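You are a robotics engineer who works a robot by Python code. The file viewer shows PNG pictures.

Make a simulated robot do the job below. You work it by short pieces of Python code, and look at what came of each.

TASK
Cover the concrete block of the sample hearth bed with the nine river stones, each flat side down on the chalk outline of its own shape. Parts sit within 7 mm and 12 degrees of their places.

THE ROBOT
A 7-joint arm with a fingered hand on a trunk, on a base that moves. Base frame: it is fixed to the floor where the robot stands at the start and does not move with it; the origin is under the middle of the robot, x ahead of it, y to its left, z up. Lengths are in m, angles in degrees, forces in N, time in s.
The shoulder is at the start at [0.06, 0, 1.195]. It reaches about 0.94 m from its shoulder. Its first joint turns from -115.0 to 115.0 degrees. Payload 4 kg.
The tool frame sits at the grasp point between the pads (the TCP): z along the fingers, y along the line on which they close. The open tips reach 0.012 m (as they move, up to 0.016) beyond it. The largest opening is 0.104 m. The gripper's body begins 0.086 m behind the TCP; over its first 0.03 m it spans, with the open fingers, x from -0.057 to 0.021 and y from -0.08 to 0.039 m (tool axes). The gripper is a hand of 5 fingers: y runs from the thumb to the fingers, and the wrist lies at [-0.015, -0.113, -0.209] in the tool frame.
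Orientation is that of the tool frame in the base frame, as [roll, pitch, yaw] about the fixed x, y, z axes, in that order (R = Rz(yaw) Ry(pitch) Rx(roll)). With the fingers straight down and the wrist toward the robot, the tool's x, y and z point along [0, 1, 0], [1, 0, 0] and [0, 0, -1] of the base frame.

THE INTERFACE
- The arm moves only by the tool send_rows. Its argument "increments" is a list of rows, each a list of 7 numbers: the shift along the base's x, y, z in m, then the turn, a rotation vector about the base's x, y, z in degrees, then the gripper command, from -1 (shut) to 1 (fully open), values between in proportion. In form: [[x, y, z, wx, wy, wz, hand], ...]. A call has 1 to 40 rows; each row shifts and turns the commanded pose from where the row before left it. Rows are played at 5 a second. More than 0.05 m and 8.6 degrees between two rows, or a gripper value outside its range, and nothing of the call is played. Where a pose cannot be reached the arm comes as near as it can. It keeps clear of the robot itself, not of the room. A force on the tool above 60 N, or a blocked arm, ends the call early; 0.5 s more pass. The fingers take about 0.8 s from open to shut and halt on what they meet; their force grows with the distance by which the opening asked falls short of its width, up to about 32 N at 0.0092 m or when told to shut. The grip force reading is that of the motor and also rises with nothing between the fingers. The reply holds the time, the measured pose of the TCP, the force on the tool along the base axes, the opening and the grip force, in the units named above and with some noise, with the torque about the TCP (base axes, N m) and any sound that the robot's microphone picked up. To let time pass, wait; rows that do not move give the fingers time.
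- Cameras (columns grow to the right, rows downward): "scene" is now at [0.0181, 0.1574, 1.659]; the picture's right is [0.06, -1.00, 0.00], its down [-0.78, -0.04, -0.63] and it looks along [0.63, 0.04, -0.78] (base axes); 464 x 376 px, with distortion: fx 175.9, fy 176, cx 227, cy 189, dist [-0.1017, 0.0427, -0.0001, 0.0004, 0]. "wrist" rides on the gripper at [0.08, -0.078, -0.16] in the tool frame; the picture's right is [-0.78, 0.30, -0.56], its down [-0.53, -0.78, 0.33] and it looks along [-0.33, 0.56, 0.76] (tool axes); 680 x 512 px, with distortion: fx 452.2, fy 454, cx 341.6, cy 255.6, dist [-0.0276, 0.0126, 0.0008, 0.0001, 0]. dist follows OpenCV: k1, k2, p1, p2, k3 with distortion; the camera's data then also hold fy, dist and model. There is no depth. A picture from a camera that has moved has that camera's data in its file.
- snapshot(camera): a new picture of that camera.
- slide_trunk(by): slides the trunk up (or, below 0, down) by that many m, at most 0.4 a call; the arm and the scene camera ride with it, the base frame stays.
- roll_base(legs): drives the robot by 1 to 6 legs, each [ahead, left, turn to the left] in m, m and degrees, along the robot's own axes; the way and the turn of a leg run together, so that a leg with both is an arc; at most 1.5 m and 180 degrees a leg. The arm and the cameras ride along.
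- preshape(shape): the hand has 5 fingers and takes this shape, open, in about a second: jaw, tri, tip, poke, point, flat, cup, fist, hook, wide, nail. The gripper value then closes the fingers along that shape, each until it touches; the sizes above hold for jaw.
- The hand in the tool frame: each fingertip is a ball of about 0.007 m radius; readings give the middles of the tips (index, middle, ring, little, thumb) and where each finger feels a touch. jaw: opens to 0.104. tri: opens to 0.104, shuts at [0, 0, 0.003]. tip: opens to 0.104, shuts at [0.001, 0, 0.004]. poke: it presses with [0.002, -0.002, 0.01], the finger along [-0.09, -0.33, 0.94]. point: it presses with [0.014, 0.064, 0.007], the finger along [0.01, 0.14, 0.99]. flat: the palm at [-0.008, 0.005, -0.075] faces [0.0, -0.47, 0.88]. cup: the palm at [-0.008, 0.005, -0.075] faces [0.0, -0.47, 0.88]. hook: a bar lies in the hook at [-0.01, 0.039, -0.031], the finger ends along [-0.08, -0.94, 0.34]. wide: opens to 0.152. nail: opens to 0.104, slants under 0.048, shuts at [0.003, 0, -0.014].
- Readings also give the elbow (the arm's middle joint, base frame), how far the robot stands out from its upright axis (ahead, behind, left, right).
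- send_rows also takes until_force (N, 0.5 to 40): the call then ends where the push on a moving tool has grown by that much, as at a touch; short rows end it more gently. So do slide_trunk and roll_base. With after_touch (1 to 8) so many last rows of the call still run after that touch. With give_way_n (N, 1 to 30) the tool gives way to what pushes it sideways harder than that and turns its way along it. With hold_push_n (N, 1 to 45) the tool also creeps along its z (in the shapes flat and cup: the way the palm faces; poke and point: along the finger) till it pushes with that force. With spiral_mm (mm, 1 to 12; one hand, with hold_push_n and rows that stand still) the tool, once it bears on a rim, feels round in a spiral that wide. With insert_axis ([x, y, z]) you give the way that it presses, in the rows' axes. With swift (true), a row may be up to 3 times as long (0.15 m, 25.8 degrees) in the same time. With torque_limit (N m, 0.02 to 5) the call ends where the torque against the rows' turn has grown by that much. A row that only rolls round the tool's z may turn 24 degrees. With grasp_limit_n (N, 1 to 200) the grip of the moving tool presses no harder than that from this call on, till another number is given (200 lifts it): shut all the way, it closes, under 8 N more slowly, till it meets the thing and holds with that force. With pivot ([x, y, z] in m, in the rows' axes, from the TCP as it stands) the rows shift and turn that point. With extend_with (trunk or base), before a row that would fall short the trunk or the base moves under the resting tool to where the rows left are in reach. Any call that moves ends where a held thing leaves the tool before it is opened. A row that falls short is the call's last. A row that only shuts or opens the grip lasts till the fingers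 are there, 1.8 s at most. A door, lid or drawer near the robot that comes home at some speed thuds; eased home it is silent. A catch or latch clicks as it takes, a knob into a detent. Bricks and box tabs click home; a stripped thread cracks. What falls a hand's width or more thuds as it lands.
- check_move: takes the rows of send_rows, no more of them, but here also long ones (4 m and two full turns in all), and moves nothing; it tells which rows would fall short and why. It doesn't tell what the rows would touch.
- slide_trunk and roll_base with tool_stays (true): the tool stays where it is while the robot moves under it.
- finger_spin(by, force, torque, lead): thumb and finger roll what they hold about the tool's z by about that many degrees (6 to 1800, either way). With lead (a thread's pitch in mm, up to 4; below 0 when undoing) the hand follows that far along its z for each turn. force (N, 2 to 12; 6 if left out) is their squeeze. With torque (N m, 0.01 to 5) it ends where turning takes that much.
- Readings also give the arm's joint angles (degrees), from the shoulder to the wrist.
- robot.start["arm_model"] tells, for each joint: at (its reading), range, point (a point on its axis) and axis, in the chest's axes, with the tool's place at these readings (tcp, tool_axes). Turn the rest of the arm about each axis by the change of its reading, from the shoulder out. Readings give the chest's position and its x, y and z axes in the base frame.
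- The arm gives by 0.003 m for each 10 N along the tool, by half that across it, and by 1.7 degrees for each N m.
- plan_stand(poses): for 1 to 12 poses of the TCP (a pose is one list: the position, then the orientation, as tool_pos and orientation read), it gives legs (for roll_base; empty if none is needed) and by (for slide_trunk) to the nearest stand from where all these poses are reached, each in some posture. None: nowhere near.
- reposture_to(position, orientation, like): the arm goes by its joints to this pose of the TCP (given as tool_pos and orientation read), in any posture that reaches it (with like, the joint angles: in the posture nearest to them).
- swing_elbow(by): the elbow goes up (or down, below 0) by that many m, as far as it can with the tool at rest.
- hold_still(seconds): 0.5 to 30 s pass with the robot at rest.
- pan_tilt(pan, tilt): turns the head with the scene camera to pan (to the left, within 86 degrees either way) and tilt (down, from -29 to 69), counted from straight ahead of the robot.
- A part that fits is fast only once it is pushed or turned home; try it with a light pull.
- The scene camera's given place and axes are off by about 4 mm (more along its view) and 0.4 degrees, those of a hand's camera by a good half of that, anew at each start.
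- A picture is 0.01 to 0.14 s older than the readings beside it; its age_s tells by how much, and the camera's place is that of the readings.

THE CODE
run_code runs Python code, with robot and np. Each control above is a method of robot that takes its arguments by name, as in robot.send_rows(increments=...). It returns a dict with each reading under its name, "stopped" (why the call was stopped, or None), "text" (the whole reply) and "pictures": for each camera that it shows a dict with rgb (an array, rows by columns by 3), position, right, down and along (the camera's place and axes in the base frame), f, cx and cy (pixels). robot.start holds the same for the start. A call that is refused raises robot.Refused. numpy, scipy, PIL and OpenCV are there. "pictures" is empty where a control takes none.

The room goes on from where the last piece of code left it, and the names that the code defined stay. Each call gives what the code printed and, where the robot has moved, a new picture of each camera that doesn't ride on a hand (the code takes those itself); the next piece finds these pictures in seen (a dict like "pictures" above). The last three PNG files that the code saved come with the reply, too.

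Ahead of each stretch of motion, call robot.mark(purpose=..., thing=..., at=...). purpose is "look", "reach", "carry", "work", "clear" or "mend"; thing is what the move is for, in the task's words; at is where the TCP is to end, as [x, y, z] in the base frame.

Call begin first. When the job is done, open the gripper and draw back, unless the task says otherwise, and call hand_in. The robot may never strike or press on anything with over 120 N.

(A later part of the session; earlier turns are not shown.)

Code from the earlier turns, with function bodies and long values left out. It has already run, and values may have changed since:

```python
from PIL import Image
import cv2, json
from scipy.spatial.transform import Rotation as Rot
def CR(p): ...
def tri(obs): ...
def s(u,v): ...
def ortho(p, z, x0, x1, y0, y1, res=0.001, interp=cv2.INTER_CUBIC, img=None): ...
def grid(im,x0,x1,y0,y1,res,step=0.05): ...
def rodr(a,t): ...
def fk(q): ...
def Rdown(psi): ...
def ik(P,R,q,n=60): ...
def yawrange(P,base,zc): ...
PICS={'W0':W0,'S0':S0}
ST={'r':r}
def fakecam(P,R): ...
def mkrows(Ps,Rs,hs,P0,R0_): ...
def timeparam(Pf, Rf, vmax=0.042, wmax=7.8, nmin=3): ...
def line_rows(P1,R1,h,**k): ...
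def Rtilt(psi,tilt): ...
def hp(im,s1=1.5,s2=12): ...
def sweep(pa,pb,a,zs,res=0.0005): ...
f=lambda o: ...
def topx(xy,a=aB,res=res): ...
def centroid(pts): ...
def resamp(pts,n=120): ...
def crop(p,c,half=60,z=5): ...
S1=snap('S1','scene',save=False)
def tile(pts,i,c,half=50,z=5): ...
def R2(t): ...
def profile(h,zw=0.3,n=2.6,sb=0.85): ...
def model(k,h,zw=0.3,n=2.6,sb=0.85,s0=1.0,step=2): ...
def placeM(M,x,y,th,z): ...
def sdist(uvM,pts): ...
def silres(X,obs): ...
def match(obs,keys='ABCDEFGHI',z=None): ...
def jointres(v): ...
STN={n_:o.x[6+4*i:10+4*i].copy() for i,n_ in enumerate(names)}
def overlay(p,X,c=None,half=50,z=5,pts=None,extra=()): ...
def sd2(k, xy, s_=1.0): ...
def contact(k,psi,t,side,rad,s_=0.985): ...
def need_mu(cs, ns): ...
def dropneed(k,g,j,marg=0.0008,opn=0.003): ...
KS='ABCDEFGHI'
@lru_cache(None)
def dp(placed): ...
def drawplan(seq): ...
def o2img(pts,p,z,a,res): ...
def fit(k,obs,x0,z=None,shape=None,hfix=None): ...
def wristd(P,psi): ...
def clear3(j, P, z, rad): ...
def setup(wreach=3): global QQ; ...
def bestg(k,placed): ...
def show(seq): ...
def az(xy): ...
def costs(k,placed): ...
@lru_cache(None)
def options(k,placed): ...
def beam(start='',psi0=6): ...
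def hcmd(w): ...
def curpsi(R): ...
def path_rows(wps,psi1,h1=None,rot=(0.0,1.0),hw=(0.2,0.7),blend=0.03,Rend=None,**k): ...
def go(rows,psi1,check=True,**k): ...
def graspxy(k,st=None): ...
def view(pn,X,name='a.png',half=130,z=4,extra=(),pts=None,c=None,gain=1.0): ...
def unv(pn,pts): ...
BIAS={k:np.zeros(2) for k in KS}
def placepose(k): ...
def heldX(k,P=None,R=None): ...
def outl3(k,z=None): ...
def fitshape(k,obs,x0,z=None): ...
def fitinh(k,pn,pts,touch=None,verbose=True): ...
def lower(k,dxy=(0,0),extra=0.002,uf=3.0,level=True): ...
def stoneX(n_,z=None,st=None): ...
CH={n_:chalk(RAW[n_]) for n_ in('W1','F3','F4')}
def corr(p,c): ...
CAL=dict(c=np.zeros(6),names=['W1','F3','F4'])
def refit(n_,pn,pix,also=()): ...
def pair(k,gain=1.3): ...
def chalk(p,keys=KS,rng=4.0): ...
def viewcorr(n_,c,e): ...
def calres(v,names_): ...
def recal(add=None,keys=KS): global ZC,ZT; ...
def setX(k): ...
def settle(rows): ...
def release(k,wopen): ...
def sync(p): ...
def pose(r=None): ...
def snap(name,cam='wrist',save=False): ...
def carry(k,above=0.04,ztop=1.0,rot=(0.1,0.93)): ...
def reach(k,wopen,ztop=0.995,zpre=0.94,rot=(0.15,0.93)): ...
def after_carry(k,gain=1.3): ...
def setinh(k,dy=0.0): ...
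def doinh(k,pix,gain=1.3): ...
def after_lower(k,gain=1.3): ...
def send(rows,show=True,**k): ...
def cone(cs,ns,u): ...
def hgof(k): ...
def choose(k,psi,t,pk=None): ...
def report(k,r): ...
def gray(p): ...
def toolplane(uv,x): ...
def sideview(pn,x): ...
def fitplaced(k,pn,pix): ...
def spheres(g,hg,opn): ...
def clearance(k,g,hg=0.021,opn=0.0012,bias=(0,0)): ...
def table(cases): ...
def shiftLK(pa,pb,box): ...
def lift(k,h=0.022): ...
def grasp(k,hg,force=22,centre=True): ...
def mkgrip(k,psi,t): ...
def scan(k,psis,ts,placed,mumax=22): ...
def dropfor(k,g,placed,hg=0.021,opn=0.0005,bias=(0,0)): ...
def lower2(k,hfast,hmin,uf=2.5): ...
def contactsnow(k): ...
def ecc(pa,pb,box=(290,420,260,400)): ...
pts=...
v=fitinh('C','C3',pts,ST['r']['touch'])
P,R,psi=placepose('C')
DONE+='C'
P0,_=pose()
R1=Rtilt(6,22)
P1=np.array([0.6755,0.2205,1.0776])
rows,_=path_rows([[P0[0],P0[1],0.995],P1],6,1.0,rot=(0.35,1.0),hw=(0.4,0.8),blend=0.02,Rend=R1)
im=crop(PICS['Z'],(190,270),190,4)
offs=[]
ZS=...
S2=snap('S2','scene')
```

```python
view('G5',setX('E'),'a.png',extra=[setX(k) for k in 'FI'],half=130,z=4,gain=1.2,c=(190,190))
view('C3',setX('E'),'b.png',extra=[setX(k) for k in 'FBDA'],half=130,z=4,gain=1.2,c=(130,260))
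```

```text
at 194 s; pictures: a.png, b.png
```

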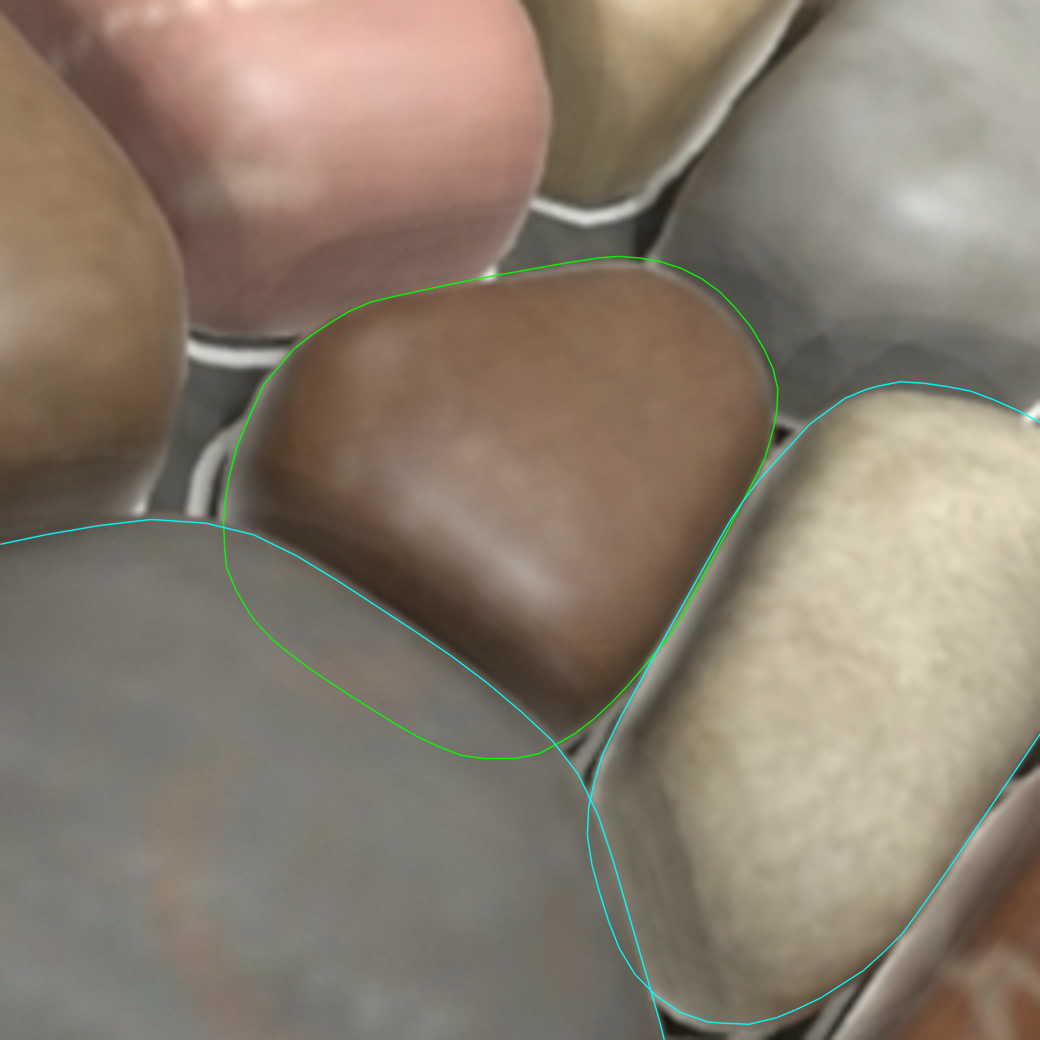

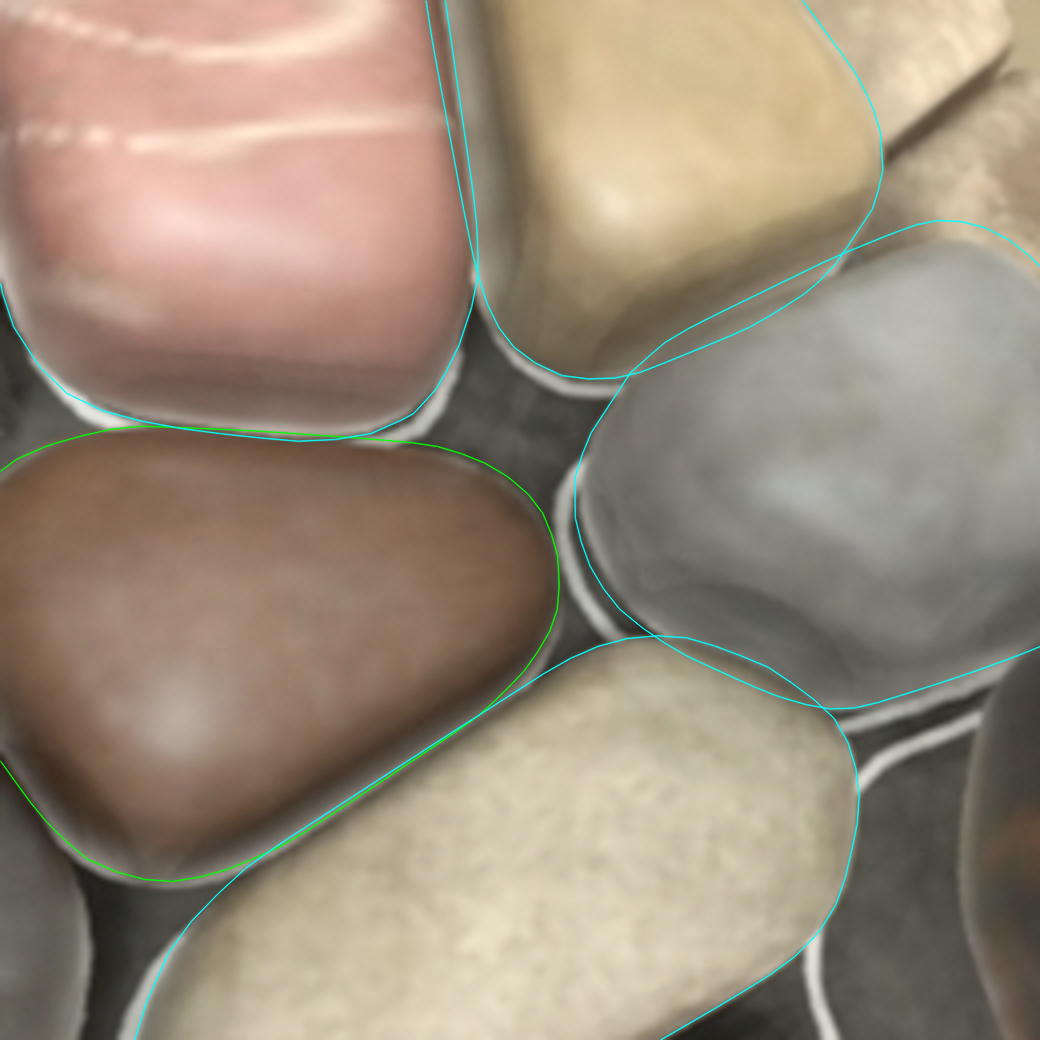

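Request:
hand_in()

```text
Handed in.
```

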